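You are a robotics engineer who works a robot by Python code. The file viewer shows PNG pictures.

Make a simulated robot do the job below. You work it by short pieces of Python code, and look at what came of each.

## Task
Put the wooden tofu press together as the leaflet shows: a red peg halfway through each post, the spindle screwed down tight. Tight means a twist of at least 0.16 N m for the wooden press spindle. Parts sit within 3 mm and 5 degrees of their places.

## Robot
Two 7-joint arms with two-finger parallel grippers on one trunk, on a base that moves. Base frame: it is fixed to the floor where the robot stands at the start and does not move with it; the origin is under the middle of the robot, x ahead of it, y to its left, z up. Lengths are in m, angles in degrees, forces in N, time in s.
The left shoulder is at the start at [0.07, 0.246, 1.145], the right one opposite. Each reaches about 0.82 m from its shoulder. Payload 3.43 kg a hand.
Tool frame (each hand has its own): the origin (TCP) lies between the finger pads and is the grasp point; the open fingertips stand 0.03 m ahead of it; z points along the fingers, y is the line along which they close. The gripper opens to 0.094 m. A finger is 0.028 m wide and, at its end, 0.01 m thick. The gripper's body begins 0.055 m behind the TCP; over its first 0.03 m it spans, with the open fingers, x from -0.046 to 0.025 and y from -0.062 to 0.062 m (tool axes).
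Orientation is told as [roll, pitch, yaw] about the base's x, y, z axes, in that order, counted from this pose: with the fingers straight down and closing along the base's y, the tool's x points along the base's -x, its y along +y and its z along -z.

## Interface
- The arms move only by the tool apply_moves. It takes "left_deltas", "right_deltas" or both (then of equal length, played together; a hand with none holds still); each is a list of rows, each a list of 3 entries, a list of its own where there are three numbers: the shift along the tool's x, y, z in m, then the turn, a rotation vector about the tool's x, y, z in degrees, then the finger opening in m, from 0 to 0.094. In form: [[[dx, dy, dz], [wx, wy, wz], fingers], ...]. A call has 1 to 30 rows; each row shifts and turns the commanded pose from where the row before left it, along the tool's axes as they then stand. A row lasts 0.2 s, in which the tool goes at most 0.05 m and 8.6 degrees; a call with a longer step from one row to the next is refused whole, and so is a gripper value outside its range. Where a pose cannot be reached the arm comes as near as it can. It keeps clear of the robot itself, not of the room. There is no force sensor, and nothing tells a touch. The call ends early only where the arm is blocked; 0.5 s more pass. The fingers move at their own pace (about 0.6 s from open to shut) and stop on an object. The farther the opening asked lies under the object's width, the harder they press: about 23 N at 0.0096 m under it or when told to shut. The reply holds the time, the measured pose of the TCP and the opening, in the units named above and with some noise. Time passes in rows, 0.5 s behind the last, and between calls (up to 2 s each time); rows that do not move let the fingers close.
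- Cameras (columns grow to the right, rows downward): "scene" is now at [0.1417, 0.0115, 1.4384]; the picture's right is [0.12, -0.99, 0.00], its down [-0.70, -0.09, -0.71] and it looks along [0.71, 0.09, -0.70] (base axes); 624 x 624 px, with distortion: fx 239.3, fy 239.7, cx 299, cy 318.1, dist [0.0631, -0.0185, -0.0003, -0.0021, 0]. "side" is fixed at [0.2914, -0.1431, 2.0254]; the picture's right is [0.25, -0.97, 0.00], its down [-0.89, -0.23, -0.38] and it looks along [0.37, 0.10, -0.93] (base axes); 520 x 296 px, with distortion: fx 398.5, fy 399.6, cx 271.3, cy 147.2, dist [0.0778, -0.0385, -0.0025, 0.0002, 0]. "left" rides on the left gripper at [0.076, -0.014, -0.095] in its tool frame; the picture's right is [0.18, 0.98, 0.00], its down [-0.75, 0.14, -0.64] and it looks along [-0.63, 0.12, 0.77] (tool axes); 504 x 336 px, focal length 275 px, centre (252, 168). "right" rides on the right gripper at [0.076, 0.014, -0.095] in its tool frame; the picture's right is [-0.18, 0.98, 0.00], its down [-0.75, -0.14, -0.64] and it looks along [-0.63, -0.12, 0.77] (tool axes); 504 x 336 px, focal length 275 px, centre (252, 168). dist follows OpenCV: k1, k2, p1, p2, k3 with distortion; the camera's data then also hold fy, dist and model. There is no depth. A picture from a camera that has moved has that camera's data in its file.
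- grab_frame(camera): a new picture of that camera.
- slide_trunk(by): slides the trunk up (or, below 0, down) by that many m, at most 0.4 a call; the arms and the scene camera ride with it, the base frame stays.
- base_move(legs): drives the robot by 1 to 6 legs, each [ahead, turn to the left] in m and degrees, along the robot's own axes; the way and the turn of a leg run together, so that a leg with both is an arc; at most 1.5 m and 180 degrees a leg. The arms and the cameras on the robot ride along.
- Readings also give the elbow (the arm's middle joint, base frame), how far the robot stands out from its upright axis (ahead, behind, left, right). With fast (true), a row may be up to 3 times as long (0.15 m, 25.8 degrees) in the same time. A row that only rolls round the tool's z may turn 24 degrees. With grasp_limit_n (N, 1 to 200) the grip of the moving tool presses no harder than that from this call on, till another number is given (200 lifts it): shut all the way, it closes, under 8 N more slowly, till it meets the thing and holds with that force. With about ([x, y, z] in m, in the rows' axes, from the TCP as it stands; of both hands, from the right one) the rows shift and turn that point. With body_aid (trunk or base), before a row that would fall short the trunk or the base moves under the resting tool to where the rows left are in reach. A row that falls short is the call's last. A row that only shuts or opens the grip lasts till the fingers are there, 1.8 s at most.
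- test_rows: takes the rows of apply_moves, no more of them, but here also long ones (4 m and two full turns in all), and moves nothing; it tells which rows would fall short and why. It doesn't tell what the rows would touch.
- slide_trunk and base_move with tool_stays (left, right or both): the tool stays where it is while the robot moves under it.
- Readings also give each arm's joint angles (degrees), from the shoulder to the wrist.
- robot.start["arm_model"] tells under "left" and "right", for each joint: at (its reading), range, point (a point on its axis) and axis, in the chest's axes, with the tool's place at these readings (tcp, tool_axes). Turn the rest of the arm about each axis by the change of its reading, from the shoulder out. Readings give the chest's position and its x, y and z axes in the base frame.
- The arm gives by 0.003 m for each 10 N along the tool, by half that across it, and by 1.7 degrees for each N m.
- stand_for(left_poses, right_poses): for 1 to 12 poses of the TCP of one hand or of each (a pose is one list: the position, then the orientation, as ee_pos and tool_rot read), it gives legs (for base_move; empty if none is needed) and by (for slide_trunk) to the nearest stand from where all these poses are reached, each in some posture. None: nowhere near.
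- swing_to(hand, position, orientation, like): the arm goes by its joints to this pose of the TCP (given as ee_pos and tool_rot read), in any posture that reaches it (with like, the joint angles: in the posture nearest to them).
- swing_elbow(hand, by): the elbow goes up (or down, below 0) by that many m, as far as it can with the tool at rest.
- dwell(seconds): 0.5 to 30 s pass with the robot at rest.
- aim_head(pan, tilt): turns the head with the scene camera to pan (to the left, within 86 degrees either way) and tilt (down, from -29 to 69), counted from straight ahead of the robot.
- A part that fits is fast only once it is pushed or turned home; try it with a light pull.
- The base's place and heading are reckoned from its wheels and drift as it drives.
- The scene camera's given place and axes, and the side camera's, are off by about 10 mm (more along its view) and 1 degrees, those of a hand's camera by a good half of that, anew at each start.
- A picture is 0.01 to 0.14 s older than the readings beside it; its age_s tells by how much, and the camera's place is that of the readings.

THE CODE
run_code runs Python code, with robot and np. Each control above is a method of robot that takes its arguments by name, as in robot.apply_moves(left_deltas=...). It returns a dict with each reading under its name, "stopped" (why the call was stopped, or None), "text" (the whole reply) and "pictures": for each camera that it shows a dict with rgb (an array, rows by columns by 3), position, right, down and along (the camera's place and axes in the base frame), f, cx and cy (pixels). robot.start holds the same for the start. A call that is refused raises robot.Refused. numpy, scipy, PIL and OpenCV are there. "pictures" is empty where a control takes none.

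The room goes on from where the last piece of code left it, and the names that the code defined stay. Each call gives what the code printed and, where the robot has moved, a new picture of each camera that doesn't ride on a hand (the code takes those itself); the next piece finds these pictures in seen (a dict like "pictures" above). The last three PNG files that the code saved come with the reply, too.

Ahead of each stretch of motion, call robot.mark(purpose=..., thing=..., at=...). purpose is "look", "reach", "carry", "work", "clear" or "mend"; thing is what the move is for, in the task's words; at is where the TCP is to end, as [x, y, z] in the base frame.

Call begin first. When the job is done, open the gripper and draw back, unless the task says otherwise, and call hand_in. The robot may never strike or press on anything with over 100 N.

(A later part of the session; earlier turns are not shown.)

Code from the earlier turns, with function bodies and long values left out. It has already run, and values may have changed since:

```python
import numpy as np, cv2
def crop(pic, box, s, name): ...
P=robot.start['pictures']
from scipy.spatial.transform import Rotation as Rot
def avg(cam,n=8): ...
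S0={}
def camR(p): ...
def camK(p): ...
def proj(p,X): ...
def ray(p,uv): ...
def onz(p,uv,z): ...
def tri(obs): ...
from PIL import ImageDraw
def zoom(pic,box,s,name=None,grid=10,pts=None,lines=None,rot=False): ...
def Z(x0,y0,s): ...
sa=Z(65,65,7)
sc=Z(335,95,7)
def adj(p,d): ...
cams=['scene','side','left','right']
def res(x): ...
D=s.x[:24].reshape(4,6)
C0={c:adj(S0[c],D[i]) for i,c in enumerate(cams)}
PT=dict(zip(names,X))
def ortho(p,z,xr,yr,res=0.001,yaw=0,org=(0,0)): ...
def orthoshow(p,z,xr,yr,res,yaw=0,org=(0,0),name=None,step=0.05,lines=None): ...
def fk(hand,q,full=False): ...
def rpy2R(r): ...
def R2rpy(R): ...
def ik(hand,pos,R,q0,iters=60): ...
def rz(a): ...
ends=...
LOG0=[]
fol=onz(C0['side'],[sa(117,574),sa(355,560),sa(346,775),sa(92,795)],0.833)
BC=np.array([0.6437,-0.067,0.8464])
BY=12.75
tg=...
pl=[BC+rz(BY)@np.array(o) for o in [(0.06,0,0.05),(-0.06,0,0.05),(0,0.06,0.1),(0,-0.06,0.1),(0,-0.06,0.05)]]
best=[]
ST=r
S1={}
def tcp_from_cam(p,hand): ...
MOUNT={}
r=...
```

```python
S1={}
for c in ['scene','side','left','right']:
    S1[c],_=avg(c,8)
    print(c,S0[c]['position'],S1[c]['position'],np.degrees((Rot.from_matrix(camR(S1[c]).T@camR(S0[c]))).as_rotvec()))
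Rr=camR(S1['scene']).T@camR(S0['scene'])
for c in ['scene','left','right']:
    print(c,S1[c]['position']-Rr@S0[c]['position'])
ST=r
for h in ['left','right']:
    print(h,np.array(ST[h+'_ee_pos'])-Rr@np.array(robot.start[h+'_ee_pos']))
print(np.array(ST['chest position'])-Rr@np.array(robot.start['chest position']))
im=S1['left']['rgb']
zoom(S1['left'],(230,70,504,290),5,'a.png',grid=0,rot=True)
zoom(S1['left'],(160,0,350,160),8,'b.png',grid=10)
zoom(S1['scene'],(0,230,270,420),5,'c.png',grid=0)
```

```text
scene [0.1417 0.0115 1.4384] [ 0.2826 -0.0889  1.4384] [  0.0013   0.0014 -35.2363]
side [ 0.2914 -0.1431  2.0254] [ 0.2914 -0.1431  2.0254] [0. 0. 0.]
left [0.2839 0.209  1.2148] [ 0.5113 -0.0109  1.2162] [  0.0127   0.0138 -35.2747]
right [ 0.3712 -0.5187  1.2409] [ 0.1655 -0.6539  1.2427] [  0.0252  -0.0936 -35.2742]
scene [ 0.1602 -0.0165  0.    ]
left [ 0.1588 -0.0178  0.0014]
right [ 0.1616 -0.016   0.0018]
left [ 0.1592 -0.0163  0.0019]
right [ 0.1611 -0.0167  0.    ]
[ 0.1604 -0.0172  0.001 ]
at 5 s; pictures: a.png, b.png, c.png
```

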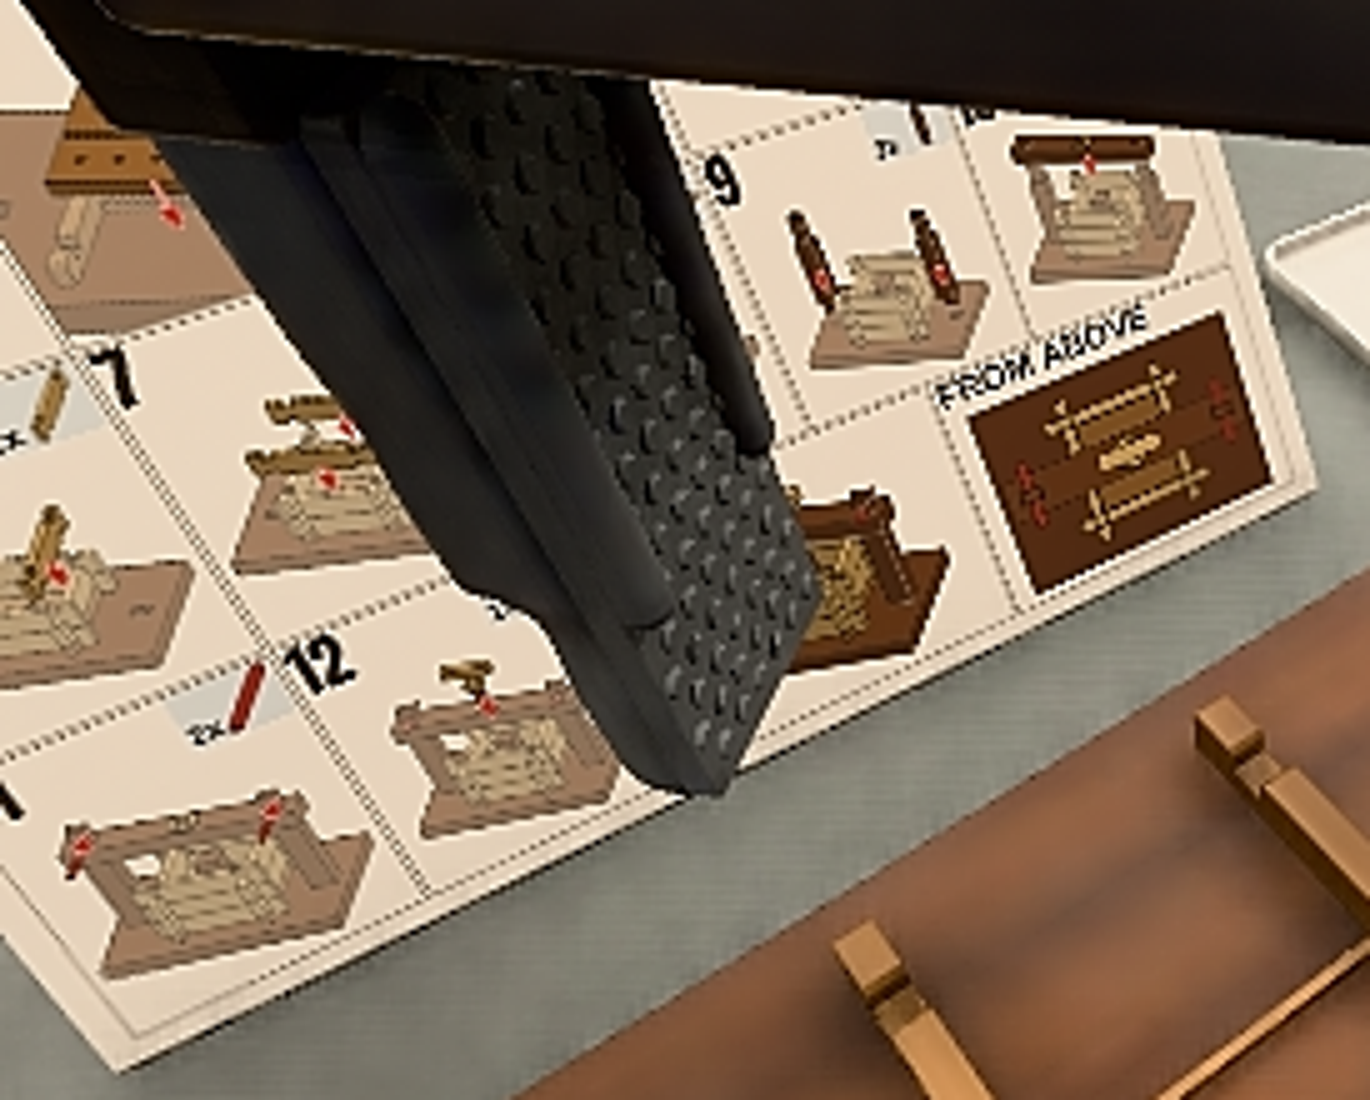

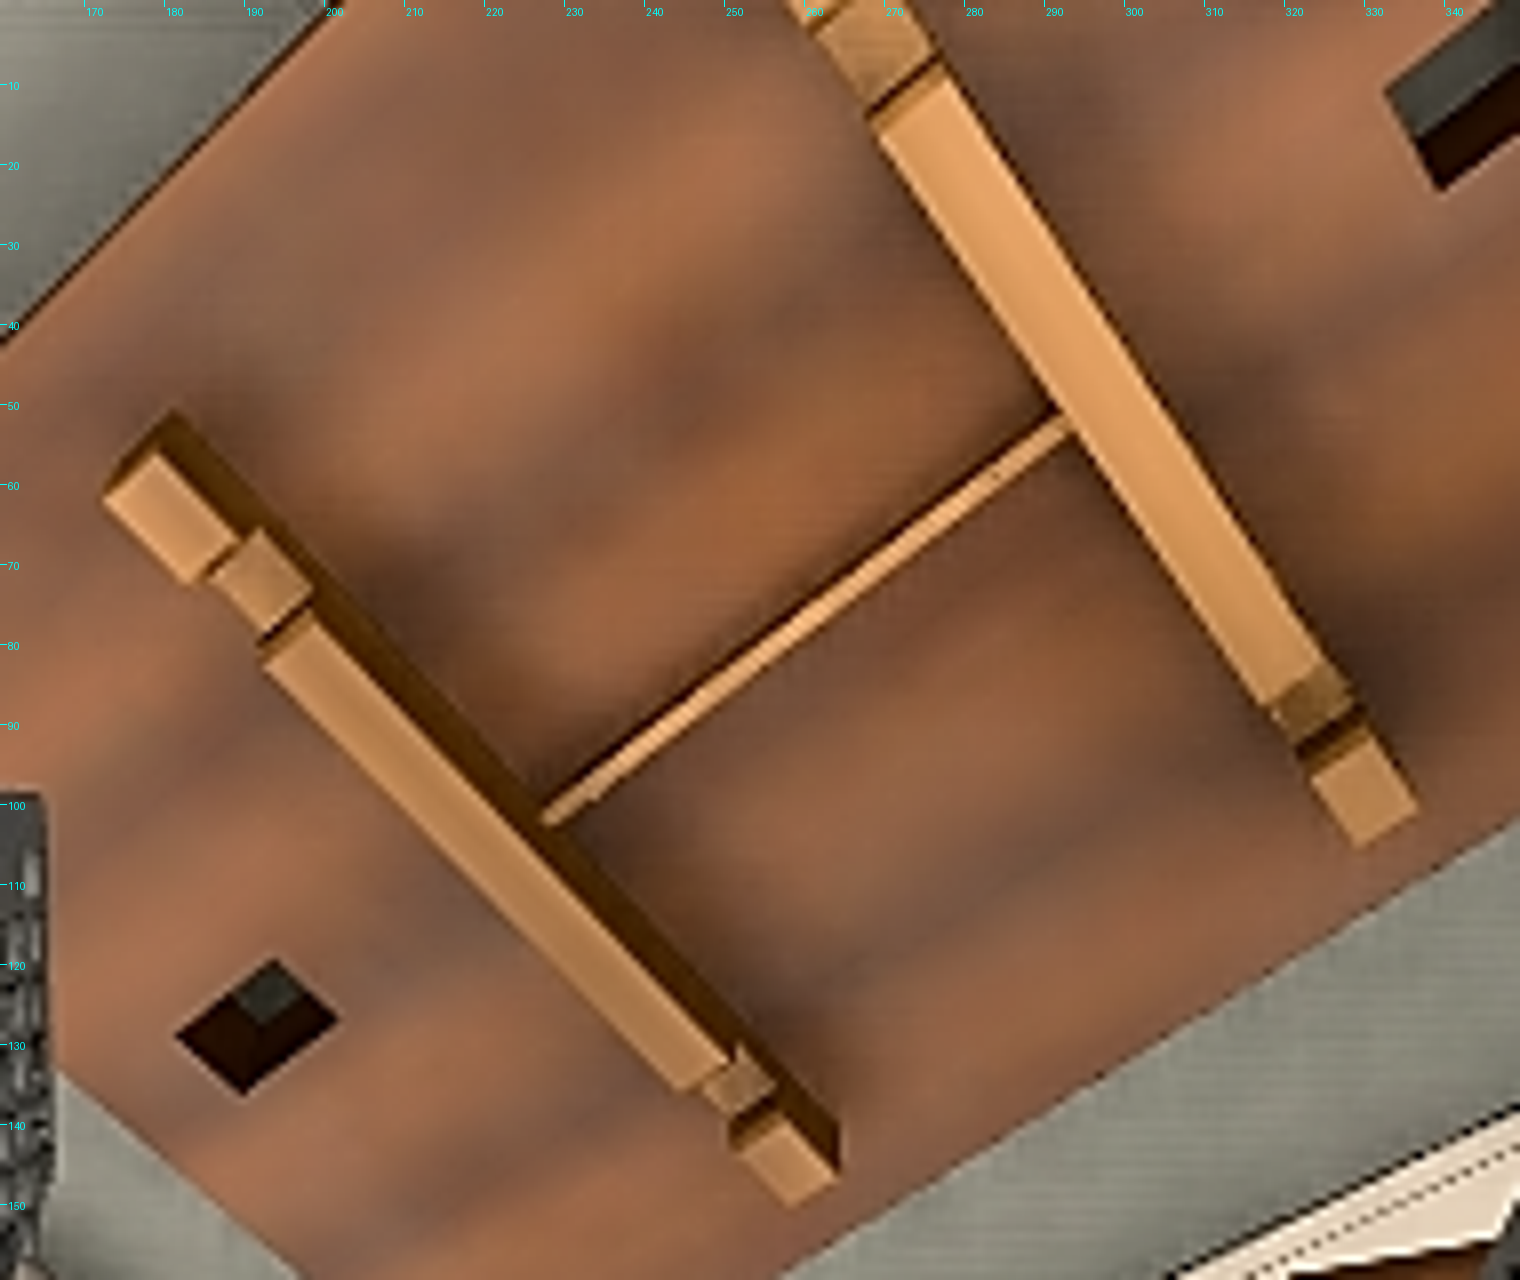

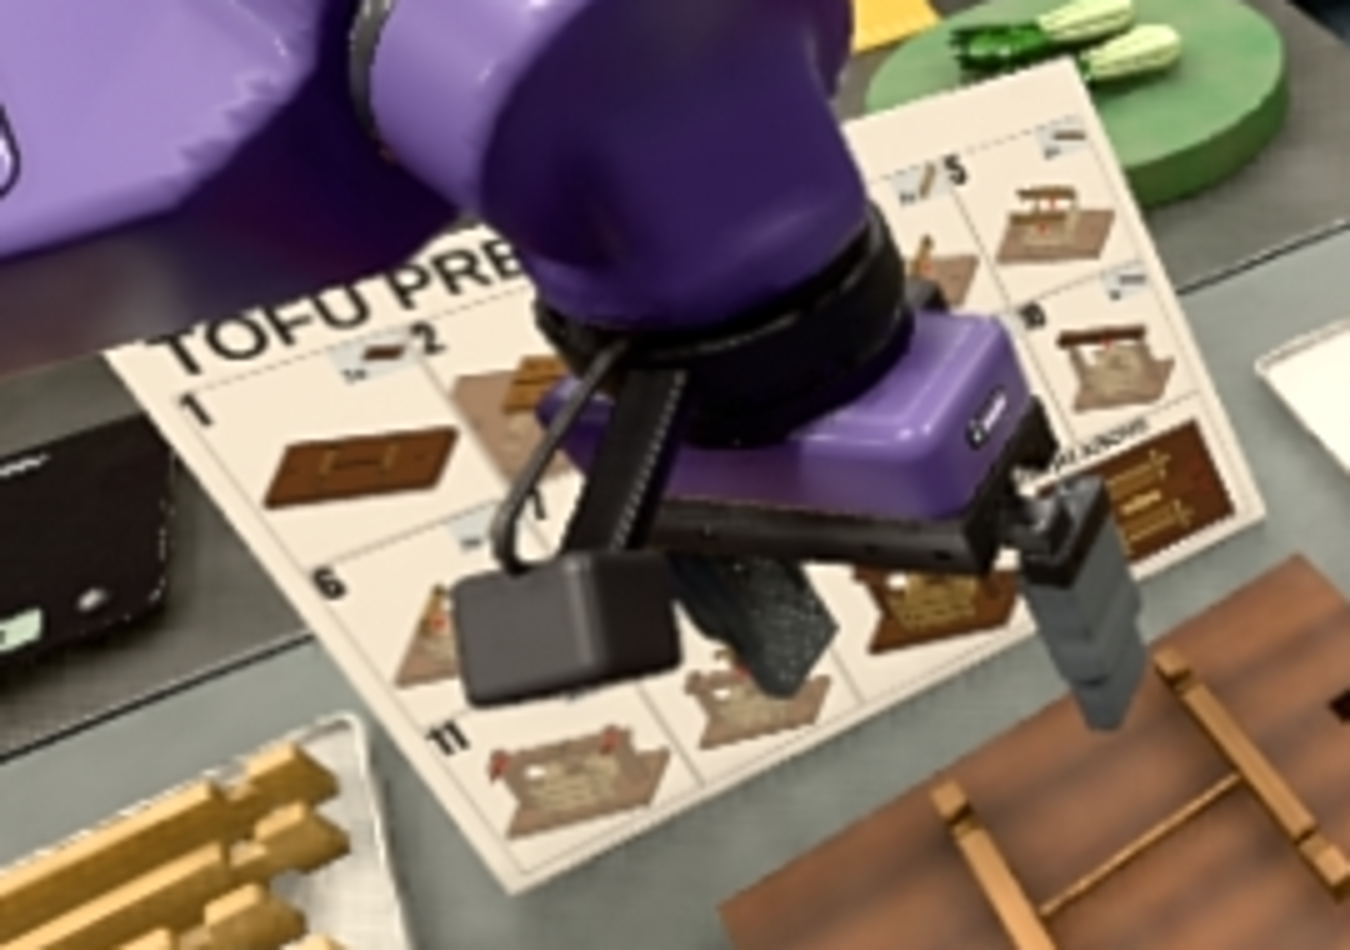

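```python
src = r'''
import numpy as np, cv2
from scipy.ndimage import map_coordinates, gaussian_filter
from scipy.spatial import cKDTree
PAR={}; PRI={}
def setp(n,v,s): PAR[n]=float(v); PRI[n]=(float(v),float(s))
def g(n): return PAR[n]
def rv(v):
    v=np.asarray(v,float); return cv2.Rodrigues(v)[0]
def box_edges(lo,hi,bottom=True):
    E=[]
    x0,y0,z0=lo; x1,y1,z1=hi
    for z in ([z0,z1] if bottom else [z1]):
        E+=[((x0,y0,z),(x1,y0,z)),((x0,y1,z),(x1,y1,z)),((x0,y0,z),(x0,y1,z)),((x1,y0,z),(x1,y1,z))]
    for x in (x0,x1):
        for y in (y0,y1): E.append(((x,y,z0),(x,y,z1)))
    return E
def rect(x0,x1,y0,y1,z):
    return [((x0,y0,z),(x1,y0,z)),((x0,y1,z),(x1,y1,z)),((x0,y0,z),(x0,y1,z)),((x1,y0,z),(x1,y1,z))]
def circle(cx,cy,z,r,n=16):
    a=np.linspace(0,2*np.pi,n+1); r=r/np.cos(np.pi/n)**.67
    P=[(cx+r*np.cos(t),cy+r*np.sin(t),z) for t in a]
    return list(zip(P[:-1],P[1:]))
def notched(y,z0,z1,lower):
    L,w,s,nt,nb,d,ch=[g(k) for k in ['logL','logw','s','nt','nb','nd','nch']]
    E=[];B=[]
    segs=[(-L,-s-nt),(-s+nt,s-nt),(s+nt,L)]
    for zz,sg in ([(z1,1),(z0,-1)] if lower else [(z1,1)]):
        for a,b in segs: E+=rect(a,b,y-w,y+w,zz)
        for c in (-s,s):
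            E+=rect(c-nb,c+nb,y-w,y+w,zz-sg*d)
            for e in (-1,1):
                E.append(((c+e*nb,y-w,zz-sg*ch),(c+e*nb,y+w,zz-sg*ch)))
                for f in (-1,1): E.append(((c+e*nb,y+f*w,zz-sg*ch),(c+e*nb,y+f*w,zz-sg*d)))
    if not lower: E+=rect(-L,L,y-w,y+w,z0)
    for x in (-L,L):
        for f in (-1,1): E.append(((x,y+f*w,z0),(x,y+f*w,z1)))
    for a,b in segs: B.append(((a,y-w,z0),(b,y+w,z1)))
    for a,b in [(-L,-s-nb),(-s+nb,s-nb),(s+nb,L)]: B.append(((a,y-w,z0+(ch if lower else 0)),(b,y+w,z1-ch)))
    B.append(((-L,y-w,z0+(d if lower else 0)),(L,y+w,z1-d)))
    return E,B
NOT=['logL','logw','s','nt','nb','nd','nch']
def m_board():
    a,b,t=g('ba'),g('bb'),g('bt'); mv,ma,mb=g('mv'),g('ma'),g('mb'); s=g('s'); w=g('logw')
    E=box_edges((-a,-b,-t),(a,b,0)); B=[((-a,-b,-t),(a,b,0))]
    for e in (-1,1):
        E+=rect(-ma,ma,e*mv-mb,e*mv+mb,0)
        e2,b2=notched(e*s,0,g('sh'),False); E+=e2; B+=b2
    rw,rh=g('rw'),g('rh')
    for e in (-1,1):
        for z in (0,rh): E.append(((e*rw,-s+w,z),(e*rw,s-w,z)))
    B.append(((-rw,-s,0),(rw,s,rh)))
    return E,B
def m_log(): return notched(0,0,g('logH'),True)
def m_floor():
    a,b,t=g('fa'),g('fb'),g('ft')
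    return box_edges((-a,-b,0),(a,b,t)),[((-a,-b,0),(a,b,t))]
def m_fol():
    a,t,k,h=g('la'),g('lt'),g('lk'),g('lh')
    return box_edges((-a,-a,0),(a,a,t))+box_edges((-k,-k,t),(k,k,h)),[((-a,-a,0),(a,a,t)),((-k,-k,0),(k,k,h))]
def m_post():
    # x along the length (0 at the lower shoulder, up is +x), y wide, z thick
    w,t,L,tw,tt,l0,l1,hx,hr=[g(k) for k in ['pw','pt','pL','ptw','ptt','pl0','pl1','phx','phr']]
    tt1=g('ptt1')
    B=[((0,-w,-t),(L,w,t)),((-l0,-tw,-tt),(0,tw,tt)),((L,-tw,-tt1),(L+l1,tw,tt1))]
    E=box_edges(*B[0]); c=0.004
    for f in (-1,1):
        for h in (-1,1):
            E.append(((-l0+c,f*tw,h*tt),(0,f*tw,h*tt))); E.append(((L,f*tw,h*tt1),(L+l1-c,f*tw,h*tt1)))
        E+=rect(L+hx-hr,L+hx+hr,-hr,hr,f*tt1)
        pc=g('pch')
        E.append(((-l0,-tw+pc,f*(tt-pc)),(-l0,tw-pc,f*(tt-pc)))); E.append(((L+l1,-tw+pc,f*(tt1-pc)),(L+l1,tw-pc,f*(tt1-pc))))
    B=[B[0],((-l0+.002,-tw,-tt),(0,tw,tt)),((L,-tw,-tt1),(L+l1-.002,tw,tt1))]
    return E,B
def m_beam():
    a,b,t=g('ea'),g('eb'),g('et'); mv,ma,mb=g('mv'),g('ema'),g('emb')
    E=box_edges((-a,-b,0),(a,b,t))
    for e in (-1,1): E+=rect(e*mv-mb,e*mv+mb,-ma,ma,t)
    E+=circle(0,0,t+g('enh'),g('enR'))+circle(0,0,t+g('enh'),g('enr'))
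    return E,[((-a,-b,0),(a,b,t))]
MOD={'board':(m_board,['ba','bb','bt','mv','ma','mb','sh','rw','rh']+NOT),'log':(m_log,['logH']+NOT),'floor':(m_floor,['fa','fb','ft']),'fol':(m_fol,['la','lt','lk','lh']),
 'post':(m_post,['pw','pt','pL','ptw','ptt','ptt1','pl0','pl1','phx','phr','pch']),'beam':(m_beam,['ea','eb','et','mv','ema','emb','enh','enR','enr'])}
OBJ={}; VIEW={}
AX=['x','y','z','a','b','c']
def add6(n,sig):
    for k,s in zip(AX,sig): setp(n+'.'+k,0,s)
def get6(n): return np.array([PAR[n+'.'+k] for k in AX])
def n6(n): return [n+'.'+k for k in AX]
def addobj(n,kind,pos,R,sig,zref=None,hand=False):
    OBJ[n]=dict(kind=kind,pos=np.array(pos,float),R=np.array(R,float),zref=zref,hand=hand); add6(n,sig)
def objpose(n):
    o=OBJ[n]; d=get6(n); p=o['pos']+d[:3]
    if o['zref']: p=p+[0,0,PAR[o['zref']]]
    return p,rv(d[3:])@o['R']
def toolpose(vn):
    v=VIEW[vn]; d=get6(vn); p=v['p']+d[:3]; R=rv(d[3:])@v['R']
    if v['stand']:
        e=get6(v['stand']); Q=rv(e[3:]); c=np.array([0.65,0,0.85]); p=Q@(p-c)+c+e[:3]; R=Q@R
    return p,R
def campose(vn):
    v=VIEW[vn]; p,R=toolpose(vn); m=get6('M'+v['cam']); mp,mR=MOUNT[v['cam']]
    return p+R@(mp+m[:3]), R@rv(m[3:])@mR     # columns right, down, along
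def vpic(vn):
    p,R=campose(vn); q=dict(VIEW[vn]['pic']); q['position']=p; q['right'],q['down'],q['along']=R.T; return q
def objworld(n,vn):
    p,R=objpose(n)
    if OBJ[n]['hand']:
        tp,tR=toolpose(vn); return tp+tR@p,tR@R
    return p,R
def pj(vn,X):
    pic=VIEW[vn]['pic']; p,R=campose(vn); Y=(X-p)@R
    z=np.maximum(Y[:,2],1e-3); x=Y[:,0]/z; y=Y[:,1]/z
    if 'dist' in pic:
        d=pic['dist']; r2=np.minimum(x*x+y*y,3.5); k=1+d[0]*r2+d[1]*r2**2
        x,y=x*k+2*d[2]*x*y+d[3]*(r2+2*x*x), y*k+d[2]*(r2+2*y*y)+2*d[3]*x*y
    return np.c_[pic['f']*x+pic['cx'],pic.get('fy',pic['f'])*y+pic['cy']]
def hits(c,X,p,R,boxes,shr=0.00025):
    c=(c-p)@R; X=(X-p)@R; d=X-c; d[np.abs(d)<1e-9]=1e-9; out=np.zeros(len(X),bool)
    for lo,hi in boxes:
        t0=(np.array(lo)+shr-c)/d; t1=(np.array(hi)-shr-c)/d
        tn=np.minimum(t0,t1).max(1); tf=np.maximum(t0,t1).min(1)
        out|=(tn<tf)&(tn<1)&(tf>0)
    return out
def gripboxes(o):
    B=[]
    for e in (-1,1):
        for lo,hi in [((-.0155,o/2-.001,0.0),(.0155,o/2+.0125,.031)),((-.0165,o/2-.001,-.06),(.0165,o/2+.021,.012)),((-.019,o/2-.003,-.06),(.019,o/2+.026,-.035))]:
            lo=np.array(lo);hi=np.array(hi)
            if e<0: lo[1],hi[1]=-hi[1],-lo[1]
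            B.append((lo,hi))
    return B
def samples(vn,sp=3.0):
    v=VIEW[vn]; c,Rc=campose(vn); H,W=v['pic']['rgb'].shape[:2]
    geo={n:MOD[OBJ[n]['kind']][0]() for n in v['objs']}; poses={n:objworld(n,vn) for n in v['objs']}
    out={}
    for n in v['objs']:
        E=np.array(geo[n][0]); p,R=poses[n]; A=E[:,0]@R.T+p; B=E[:,1]@R.T+p
        dist=np.linalg.norm((A+B)/2-c,axis=1)
        ln=np.linalg.norm(pj(vn,A)-pj(vn,B),axis=1); ln=np.minimum(ln,np.linalg.norm(A-B,axis=1)/dist*v['pic']['f']*2)
        idx=[];ts=[]
        for i,l in enumerate(ln):
            if l<2.5: continue
            k=max(1,int(min(l,400)/sp)); m=min(.5,1.5/l)
            t=np.linspace(m,1-m,k) if k>1 else [.5]
            idx+=[i]*len(t); ts+=list(t)
        if not idx: continue
        idx=np.array(idx); ts=np.array(ts); X=A[idx]+(B-A)[idx]*ts[:,None]
        uv=pj(vn,X); Y=(X-c)@Rc
        ok=(Y[:,2]>0.02)&(uv[:,0]>3)&(uv[:,0]<W-4)&(uv[:,1]>2)&(uv[:,1]<H-4)&(np.hypot(Y[:,0],Y[:,1])<1.8*Y[:,2])
        if v['cam']=='left': ok&=uv[:,1]<243+(uv[:,0]-70)*0.0905
        if v['cam']=='right': ok&=uv[:,1]<247-(uv[:,0]-50)*0.112
        idx,ts,X,uv=idx[ok],ts[ok],X[ok],uv[ok]
        if not len(idx): continue
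        ok=np.ones(len(idx),bool)
        for m in v['objs']: ok&=~hits(c,X,*poses[m],geo[m][1])
        if v['cam'] in('left','right'):
            tp,tR=toolpose(vn); ok&=~hits(c,X,tp,tR,gripboxes(v['open']),0)
        if v.get('mask') is not None: ok&=~v['mask'][uv[:,1].round().astype(int),uv[:,0].round().astype(int)]
        idx,ts,X,uv=idx[ok],ts[ok],X[ok],uv[ok]
        if not len(idx): continue
        d=(B-A)[idx]; d/=np.linalg.norm(d,axis=1)[:,None]
        tg=pj(vn,X+d*1e-4)-uv; tg/=np.linalg.norm(tg,axis=1)[:,None]+1e-12
        out[n]=dict(idx=idx,ts=ts,uv=uv,nr=np.c_[-tg[:,1],tg[:,0]],X=X)
    return out
def match(vn,rad,only=None,minsep=2.2,thr=7):
    v=VIEW[vn]; S=samples(vn)
    if not S: return {}
    if 'f' not in v: v['f']=[gaussian_filter(v['pic']['rgb'][...,k].astype(float),0.6) for k in range(3)]
    UV=np.vstack([s['uv'] for s in S.values()]); NR=np.vstack([s['nr'] for s in S.values()])
    ID=np.concatenate([s['idx']+1000*k for k,s in enumerate(S.values())]); tree=cKDTree(UV)
    out={}; o=np.arange(-rad-1,rad+1.01,0.25)
    for k,(n,s) in enumerate(S.items()):
        if only is not None and n not in only: continue
        if n in v.get('skip',[]): continue
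        uv,nr=s['uv'],s['nr']; ok=np.ones(len(uv),bool)
        for i,l in enumerate(tree.query_ball_point(uv,minsep+1.5)):
            l=np.array(l); l=l[ID[l]!=s['idx'][i]+1000*k]
            if len(l):
                dd=np.abs((UV[l]-uv[i])@nr[i]); par=np.abs(NR[l]@nr[i])>0.9
                if (par&(dd<minsep)&(dd>0.35)).any(): ok[i]=False
        tg=np.c_[nr[:,1],-nr[:,0]]; pr=0
        for e in (-.8,0,.8):
            Q=uv[:,None,:]+nr[:,None,:]*o[None,:,None]+e*tg[:,None,:]
            pr=pr+np.stack([map_coordinates(f,[Q[...,1],Q[...,0]],order=1,mode='nearest') for f in v['f']],-1)/3
        gr=np.linalg.norm(pr[:,4:]-pr[:,:-4],axis=2); oo=o[2:-2]
        pk=(gr[:,1:-1]>=gr[:,:-2])&(gr[:,1:-1]>gr[:,2:])
        sc=np.where(pk,np.minimum(gr[:,1:-1],90)*np.exp(-.5*(oo[1:-1]/(rad*.7))**2),0)
        j=sc.argmax(1)+1; ii=np.arange(len(j)); gm=gr[ii,j]
        ok&=(sc.max(1)>0)&(gm>thr)
        w=np.stack([np.maximum(gr[ii,np.clip(j+q,0,gr.shape[1]-1)]-.6*gm,0) for q in range(-4,5)],1)
        off=oo[j]+(w*np.arange(-4,5)*.25).sum(1)/(w.sum(1)+1e-9)
        if ok.sum()<3: continue
        out[n]=dict(idx=s['idx'][ok],ts=s['ts'][ok],nr=nr[ok],tgt=(uv+nr*off[:,None])[ok],w=np.minimum(gm[ok]/40,1)**.5)
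    return out
def blockres(vn,n,m,E=None):
    if E is None: E=np.array(MOD[OBJ[n]['kind']][0]()[0])
    p,R=objworld(n,vn); X=(E[m['idx'],0]*(1-m['ts'][:,None])+E[m['idx'],1]*m['ts'][:,None])@R.T+p
    return ((pj(vn,X)-m['tgt'])*m['nr']).sum(1)
EXTRA={}
def solve(views,free,rads=(4,3,2,1.5),only=None,verbose=True,sig=0.8,inner=2):
    free=[f for f in dict.fromkeys(free) if PRI[f][1]>0]; ix={f:i for i,f in enumerate(free)}
    for rad in rads:
        M={vn:match(vn,rad,only) for vn in views}
        for it in range(inner):
            Hs=np.zeros((len(free),)*2); b=np.zeros(len(free)); stat={}
            ge={}
            for kind in set(OBJ[n]['kind'] for vn in views for n in M[vn]):
                fn,dims=MOD[kind]; ge[kind]={None:np.array(fn()[0])}
                for f in dims:
                    if f in ix: PAR[f]+=1e-5; ge[kind][f]=np.array(fn()[0]); PAR[f]-=1e-5
            for vn in views:
                v=VIEW[vn]
                for n,m in M[vn].items():
                    o=OBJ[n]; G=ge[o['kind']]
                    dep=n6(n)+n6(vn)+n6('M'+v['cam'])+(n6(v['stand']) if v['stand'] else [])+MOD[o['kind']][1]+([o['zref']] if o['zref'] else [])
                    dep=[f for f in dep if f in ix]; r=blockres(vn,n,m,G[None]); stat.setdefault(vn,[]).append(r)
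                    if not dep: continue
                    J=[]
                    for f in dep:
                        PAR[f]+=1e-5; J.append((blockres(vn,n,m,G.get(f,G[None]))-r)/1e-5); PAR[f]-=1e-5
                    J=np.array(J).T; c=max(.3,rad*.25)
                    cnt=np.bincount(m['idx'])[m['idx']]
                    w=m['w']/(1+(r/c)**2)/(sig*v.get('sig',1))**2/np.sqrt(np.maximum(cnt/4,1))*4
                    k=[ix[f] for f in dep]; Hs[np.ix_(k,k)]+=(J.T*w)@J; b[k]+=(J.T*w)@r
            for name,(fn,dep) in EXTRA.items():
                dep=[f for f in dep if f in ix]
                if not dep: continue
                r=fn(); J=[]
                for f in dep:
                    PAR[f]+=1e-5; J.append((fn()-r)/1e-5); PAR[f]-=1e-5
                J=np.array(J).T; k=[ix[f] for f in dep]; Hs[np.ix_(k,k)]+=J.T@J; b[k]+=J.T@r
            for f,i in ix.items():
                Hs[i,i]+=1/PRI[f][1]**2; b[i]+=(PAR[f]-PRI[f][0])/PRI[f][1]**2
            d=-np.linalg.solve(Hs,b)
            for f,i in ix.items(): PAR[f]+=d[i]
    sd=dict(zip(free,np.sqrt(np.diag(np.linalg.inv(Hs)))))
    if verbose: print({vn:(len(np.concatenate(r)),round(float(np.median(np.abs(np.concatenate(r)))),2)) for vn,r in stat.items()})
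    return sd
def show(vn,name,box=None,s=3,rot=False,grid=20):
    v=VIEW[vn]; H,W=v['pic']['rgb'].shape[:2]; box=box or (0,0,W,min(H,290) if v['cam'] in('left','right') else H)
    c=zoom(v['pic'],box,s,grid=grid); d=ImageDraw.Draw(c)
    for n,m in samples(vn,2.5).items():
        for q in m['uv']:
            X,Y=(q[0]-box[0]+.5)*s,(q[1]-box[1]+.5)*s; d.ellipse([X-1,Y-1,X+1,Y+1],fill=(0,255,0) if not OBJ[n]['hand'] else (0,255,255))
    if rot: c=c.rotate(180)
    c.save(name)
'''
open('fit.py','w').write(src); exec(src)
def orth(R):
    u,s,vt=np.linalg.svd(R); return u@vt
# nominal mounts (columns right, down, along in tool axes)
MOUNT['left']=(np.array([0.076,-0.014,-0.095]),orth(np.array([[0.1839,0.9829,0.0012],[-0.7538,0.1419,-0.6417],[-0.6309,0.117,0.767]]).T))
MOUNT['right']=(np.array([0.076,0.014,-0.095]),orth(np.array([[-0.1843,0.9828,0.0011],[-0.7538,-0.1407,-0.6417],[-0.6306,-0.1191,0.7669]]).T))
MOUNT['scene']=(np.zeros(3),np.eye(3)); MOUNT['side']=(np.zeros(3),np.eye(3))
rd=np.radians
for h in ['left','right']: add6('M'+h,[.004]*3+[rd(.5)]*3)
for h in ['scene','side']: add6('M'+h,[.008,.008,.02]+[rd(.8)]*3)
add6('st0',[.004,.004,0,0,0,rd(.5)])
for k,v,s in [('ba',.11,.003),('bb',.166,.003),('bt',.022,.003),('mv',.129,.002),('ma',.0085,.001),('mb',.0135,.001),('s',.0615,.001),('logw',.006,.001),('logL',.0875,.002),('sh',.018,.002),('nt',.009,.001),('nb',.007,.001),('nd',.008,.002),('nch',.003,.001),('rw',.0015,.001),('rh',.005,.002),('logH',.032,.003),
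 ('fa',.053,.002),('fb',.0255,.002),('ft',.008,.002),('la',.053,.002),('lt',.008,.002),('lk',.015,.003),('lh',.075,.01),
 ('pw',.02,.002),('pt',.011,.002),('pL',.145,.005),('ptw',.0125,.001),('ptt',.008,.001),('ptt1',.008,.001),('pl0',.02,.003),('pl1',.058,.005),('phx',.035,.005),('phr',.005,.001),('pch',.0015,.001),
 ('ea',.16,.003),('eb',.025,.002),('et',.026,.003),('ema',.0085,.001),('emb',.0135,.001),('enh',.001,.001),('enR',.021,.002),('enr',.009,.002),('ztray',.825,.005)]: setp(k,v,s)
def addview(vn,cam,pic,objs,stand=None,opening=0.094,pR=None,sig=None):
    mp,mR=MOUNT[cam]
    if pR is None:
        R=camR(pic).T@mR.T; p=pic['position']-R@mp
    else: p,R=pR
    VIEW[vn]=dict(cam=cam,pic=pic,p=p,R=R,objs=list(objs),stand=stand,open=opening)
    add6(vn,sig or ([.0008]*3+[rd(.05)]*3 if cam in('left','right') else [.0002]*3+[rd(.02)]*3 if cam=='scene' else [0]*6))
    if cam in('scene','side'):
        im=pic['rgb'].astype(int); purple=(im[...,2]>im[...,1]+18)
        VIEW[vn]['mask']=cv2.dilate(purple.astype(np.uint8),np.ones((7,7)))>0
flat=[.01,.01,0,0,0,rd(5)]
addobj('board','board',BC,rz(BY),[.01,.01,.01,0,0,rd(2)])
for i,(c,a) in enumerate(LOG0): addobj('log%d'%i,'log',[c[0],c[1],0],rz(a+90),flat,'ztray')
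addobj('fN','floor',[0.4806,0.4653,0],rz(102.3),flat,'ztray'); addobj('fF','floor',[0.8087,0.538,0],rz(24.6),flat,'ztray')
addobj('fol','fol',[0.5772,0.485,0],rz(19.8),flat,'ztray')
d=PT['beamF']-PT['beamN']; addobj('beam','beam',[*PT['nut'][:2],0],rz(np.degrees(np.arctan2(d[1],d[0]))),flat,'ztray')
for n,uv in [('A',[sc(364,891),sc(365,567)]),('B',[sc(487,582),sc(492,908)])]:
    a,b=onz(C0['side'],uv,0.847); d=b-a; print(n,a,b,np.linalg.norm(d))
    addobj('post'+n,'post',[a[0],a[1],0.011],rz(np.degrees(np.arctan2(d[1],d[0]))),[.01,.01,.002,0,0,rd(5)],'ztray')
ALL=list(OBJ)
for c in cams: addview(c+'0',c,S0[c],ALL,'st0')
for c in ['scene','left']: addview(c+'1',c,S1[c],ALL)
for i,c in enumerate(cams):
    p,R=toolpose(c+'0'); dp=R.T@D[i,:3]; dr=R.T@D[i,3:]
    for k,x in zip(AX,np.r_[dp,dr]): PAR['M'+c+'.'+k]=x
show('left1','a.png'); show('left0','b.png'); show('scene1','c.png',box=(0,250,430,624))
```

```text
A [ 0.6172 -0.4319  0.847 ] [ 0.7616 -0.411   0.847 ] 0.14590083198786483
B [ 0.7687 -0.4642  0.847 ] [ 0.6243 -0.4852  0.847 ] 0.14594236609452937
at 5 s; pictures: a.png, b.png, c.png
```

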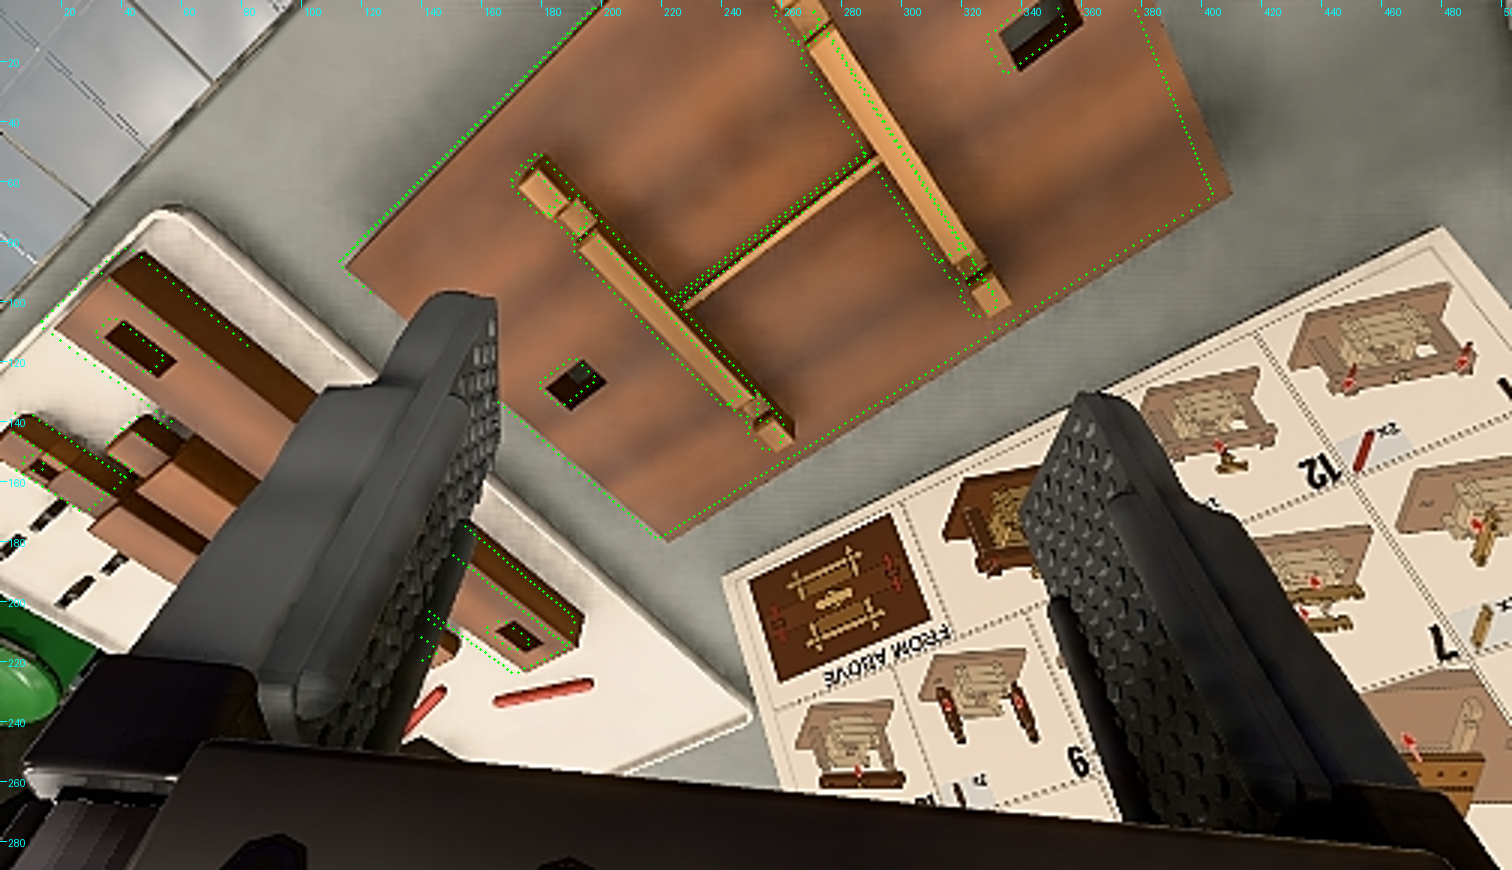

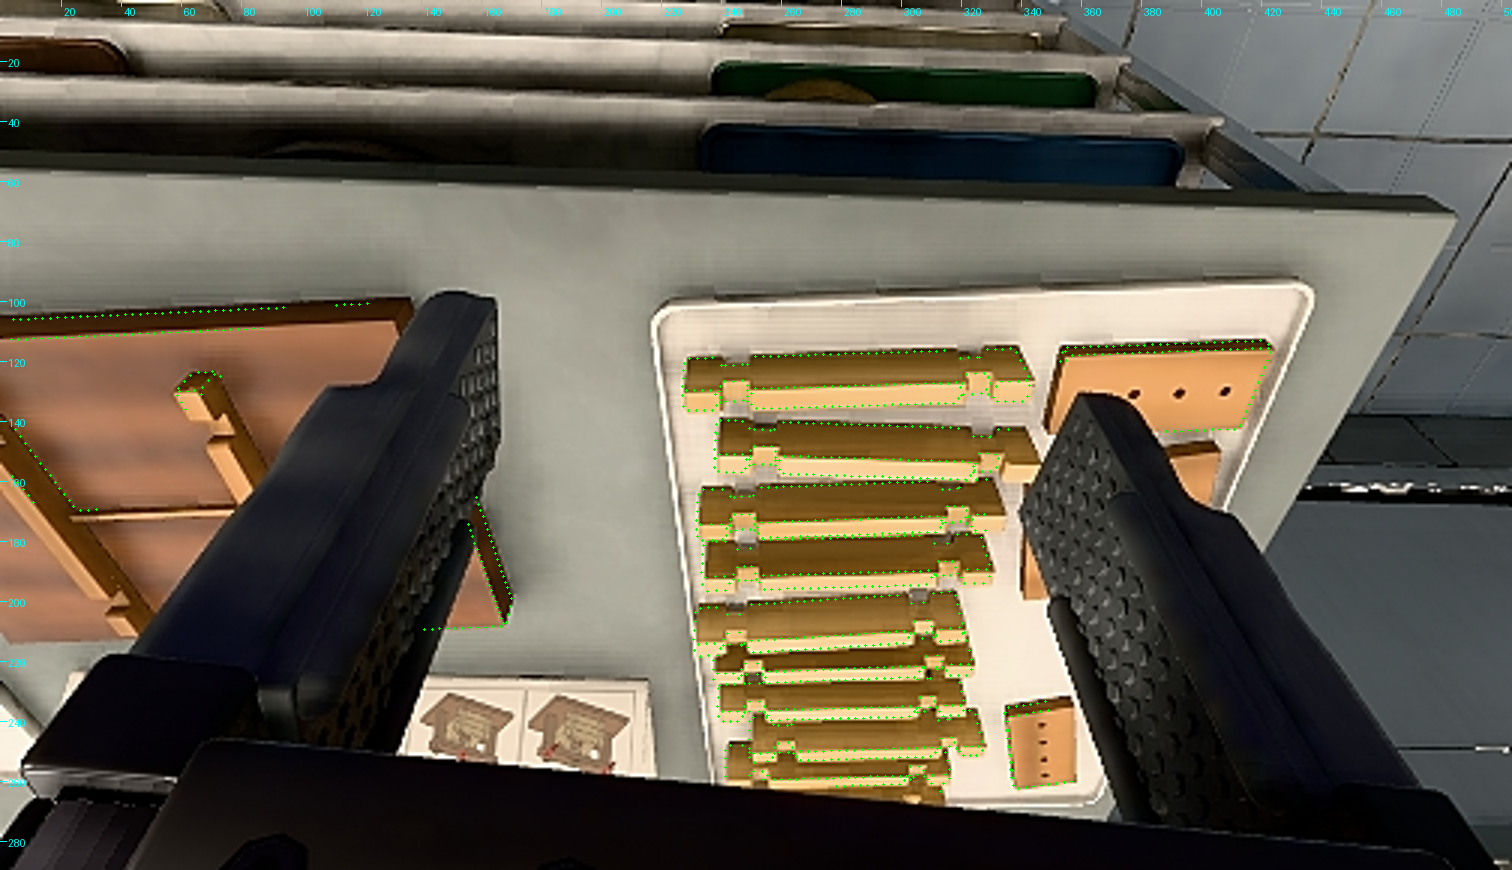

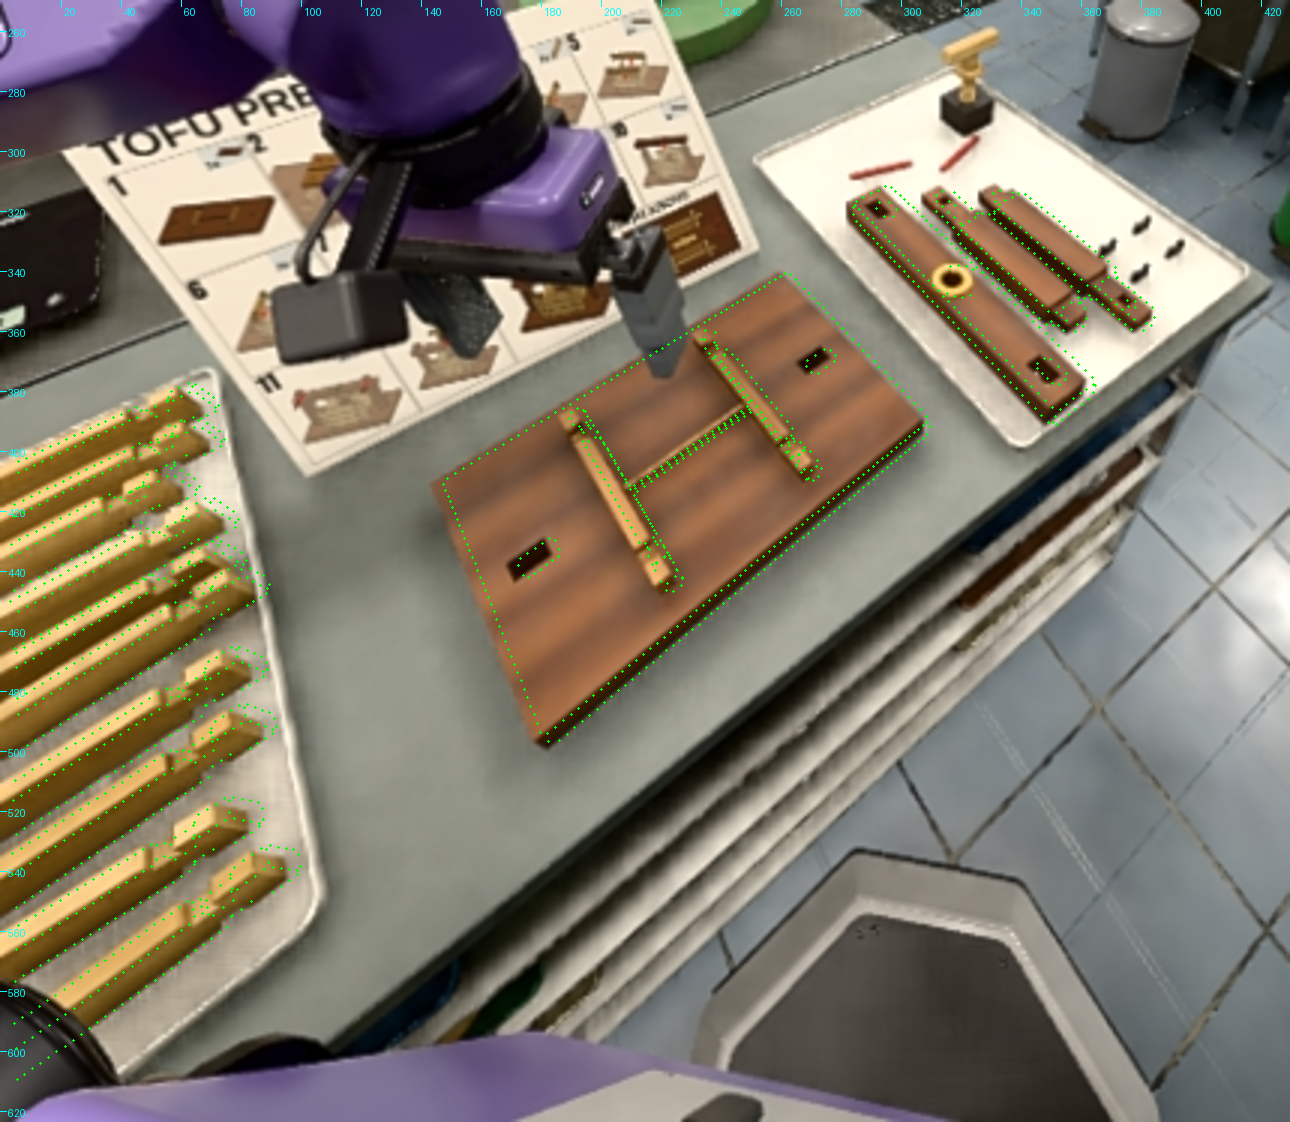

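```python
CEN=np.array([0.65,0,0.85])
def rebase(st,oldname):
    # make the frame of stand `st` the working frame
    e=get6(st); Q=rv(e[3:]); Qi=Q.T; f=lambda p:Qi@(p-CEN-e[:3])+CEN
    for n,o in OBJ.items():
        if o['hand']: continue
        d=get6(n); o['pos']=f(o['pos']+d[:3]*[1,1,0]); o['R']=Qi@rv([0,0,d[5]])@o['R']
        for k in 'xyc': PAR[n+'.'+k]=0
    stands=set(v['stand'] for v in VIEW.values())-{st,None}
    if oldname not in stands:
        add6(oldname,[.005,.005,0,0,0,rd(.6)]); stands.add(oldname)
    for s_ in stands:
        e2=get6(s_); t=Qi@(e2[:3]-e[:3]); a=e2[5]-e[5]
        PAR[s_+'.x'],PAR[s_+'.y'],PAR[s_+'.c']=t[0],t[1],a
    for v in VIEW.values():
        if v['stand'] is None: v['stand']=oldname
        elif v['stand']==st: v['stand']=None
add6('st1',[.006,.006,0,0,0,rd(.6)])
for vn in ['scene1','left1']: VIEW[vn]['stand']='st1'
solve(['scene1','left1'],n6('st1'),rads=(8,6,4,3),only=['board','beam'])
print(get6('st1'))
rebase('st1','st0'); print(get6('st0'))
DIMS=[k for k in PAR if '.' not in k]
def allfree(views,dims=True,mounts=True):
    f=list(DIMS) if dims else []
    for vn in views:
        v=VIEW[vn]; f+=n6(vn)+(n6('M'+v['cam']) if mounts else [])+(n6(v['stand']) if v['stand'] else [])
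        for n in v['objs']: f+=n6(n)
    return f
import time; t=time.time()
vs=list(VIEW)
solve(vs,allfree(vs,dims=False),rads=(3,2.5))
sd=solve(vs,allfree(vs),rads=(2.5,2,1.5,1.5)); print(time.time()-t)
def rep(keys,sd=None):
    print('; '.join('%s %.2f'%(k,PAR[k]*1000)+('±%.2f'%(sd[k]*1000) if sd and k in sd else '') for k in keys))
def rep6(n,sd=None):
    d=get6(n); print(n,np.round(d[:3]*1000,2),np.round(np.degrees(d[3:]),2), '' if not sd else np.round([sd.get(k,0)*(1000 if i<3 else 57.3) for i,k in enumerate(n6(n))],2))
def yawof(R): return np.degrees(np.arctan2(R[1,0],R[0,0]))
rep(DIMS,sd)
for n in ['Mleft','Mright','Mscene','Mside','st0']+vs: rep6(n,sd)
for n in OBJ: p,R=objpose(n); print(n,p,round(yawof(R),2))
show('left1','a.png'); show('right0','b.png',box=(190,30,504,235),s=5); show('side0','c.png',box=(60,60,470,270),s=4)
```

```text
{'scene1': (423, 0.61), 'left1': (501, 0.79)}
[-0.0022 -0.0049  0.      0.      0.     -0.0062]
[0.0022 0.0049 0.     0.     0.     0.0062]
{'scene0': (780, 0.33), 'side0': (804, 0.18), 'left0': (833, 0.36), 'right0': (296, 0.6), 'scene1': (1141, 0.35), 'left1': (560, 0.27)}
{'scene0': (795, 0.12), 'side0': (855, 0.11), 'left0': (808, 0.15), 'right0': (317, 0.12), 'scene1': (1204, 0.09), 'left1': (564, 0.07)}
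10.190587282180786
ba 110.54±0.37; bb 166.10±0.54; bt 25.51±0.28; mv 128.75±0.43; ma 8.68±0.10; mb 13.69±0.13; s 61.51±0.20; logw 6.18±0.04; logL 87.19±0.29; sh 17.81±0.24; nt 7.98±0.13; nb 6.74±0.11; nd 9.37±0.13; nch 2.58±0.36; rw 1.90±0.58; rh 5.54±1.66; logH 35.64±0.17; fa 53.60±0.34; fb 25.04±0.19; ft 10.92±0.38; la 52.50±0.38; lt 11.47±0.93; lk 14.16±0.25; lh 80.60±2.10; pw 17.75±0.12; pt 14.45±0.21; pL 144.03±0.60; ptw 13.03±0.12; ptt 8.10±0.36; ptt1 8.21±0.15; pl0 23.41±0.33; pl1 61.20±0.37; phx 36.52±0.33; phr 5.97±0.16; pch 0.18±0.33; ea 158.56±0.53; eb 23.81±0.13; et 29.31±0.28; ema 8.62±0.14; emb 13.70±0.16; enh 1.00±1.00; enR 21.00±2.00; enr 9.00±2.00; ztray 824.97±2.57
Mleft [ 0.03 -0.26  3.81] [-0.3  -0.24  0.46] [1.81 1.81 2.41 0.06 0.06 0.18]
Mright [ 0.02  1.5  -3.3 ] [-0.18 -0.39 -0.37] [2.74 2.84 2.54 0.13 0.15 0.19]
Mscene [-3.95 -1.39 30.69] [-0.01 -1.26  0.19] [1.9  2.16 2.34 0.06 0.13 0.12]
Mside [  3.11   0.28 -13.82] [-0.02  0.64 -0.33] [2.8  3.32 3.62 0.13 0.11 0.16]
st0 [1.92 4.22 0.  ] [0.   0.   0.48] [1.44 1.46 0.   0.   0.   0.04]
scene0 [ 0.02  0.04 -0.06] [ 0.01 -0.    0.01] [0.2  0.2  0.19 0.02 0.02 0.02]
side0 [0. 0. 0.] [0. 0. 0.] [0. 0. 0. 0. 0. 0.]
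left0 [-0.22 -0.46  0.55] [ 0.01 -0.02 -0.04] [0.61 0.63 0.6  0.04 0.04 0.04]
right0 [-0.    0.06  0.13] [ 0. -0.  0.] [0.79 0.79 0.79 0.05 0.05 0.05]
scene1 [-0.03 -0.02  0.06] [-0.    0.   -0.01] [0.2  0.2  0.19 0.02 0.02 0.02]
left1 [ 0.44  0.24 -0.7 ] [0.01 0.01 0.04] [0.62 0.62 0.59 0.04 0.04 0.04]
board [ 0.6466 -0.0634  0.8505] 13.32
log0 [0.4963 0.3015 0.825 ] 102.78
log1 [0.5387 0.3249 0.825 ] 98.22
log2 [0.5827 0.3209 0.825 ] 102.73
log3 [0.6259 0.3307 0.825 ] 102.74
log4 [0.682  0.3333 0.825 ] 104.72
log5 [0.7125 0.3504 0.825 ] 102.58
log6 [0.7556 0.3603 0.825 ] 102.59
log7 [0.8011 0.3922 0.825 ] 102.58
log8 [0.8419 0.3794 0.825 ] 102.74
log9 [0.8853 0.3899 0.825 ] 102.71
fN [0.4801 0.4653 0.825 ] 102.82
fF [0.807  0.5413 0.825 ] 24.67
fol [0.5763 0.4889 0.825 ] 20.43
beam [ 0.6939 -0.347   0.825 ] 9.22
postA [ 0.6248 -0.4298  0.8398] 9.23
postB [ 0.7762 -0.4585  0.8396] -170.7
at 5 s; pictures: a.png, b.png, c.png
```

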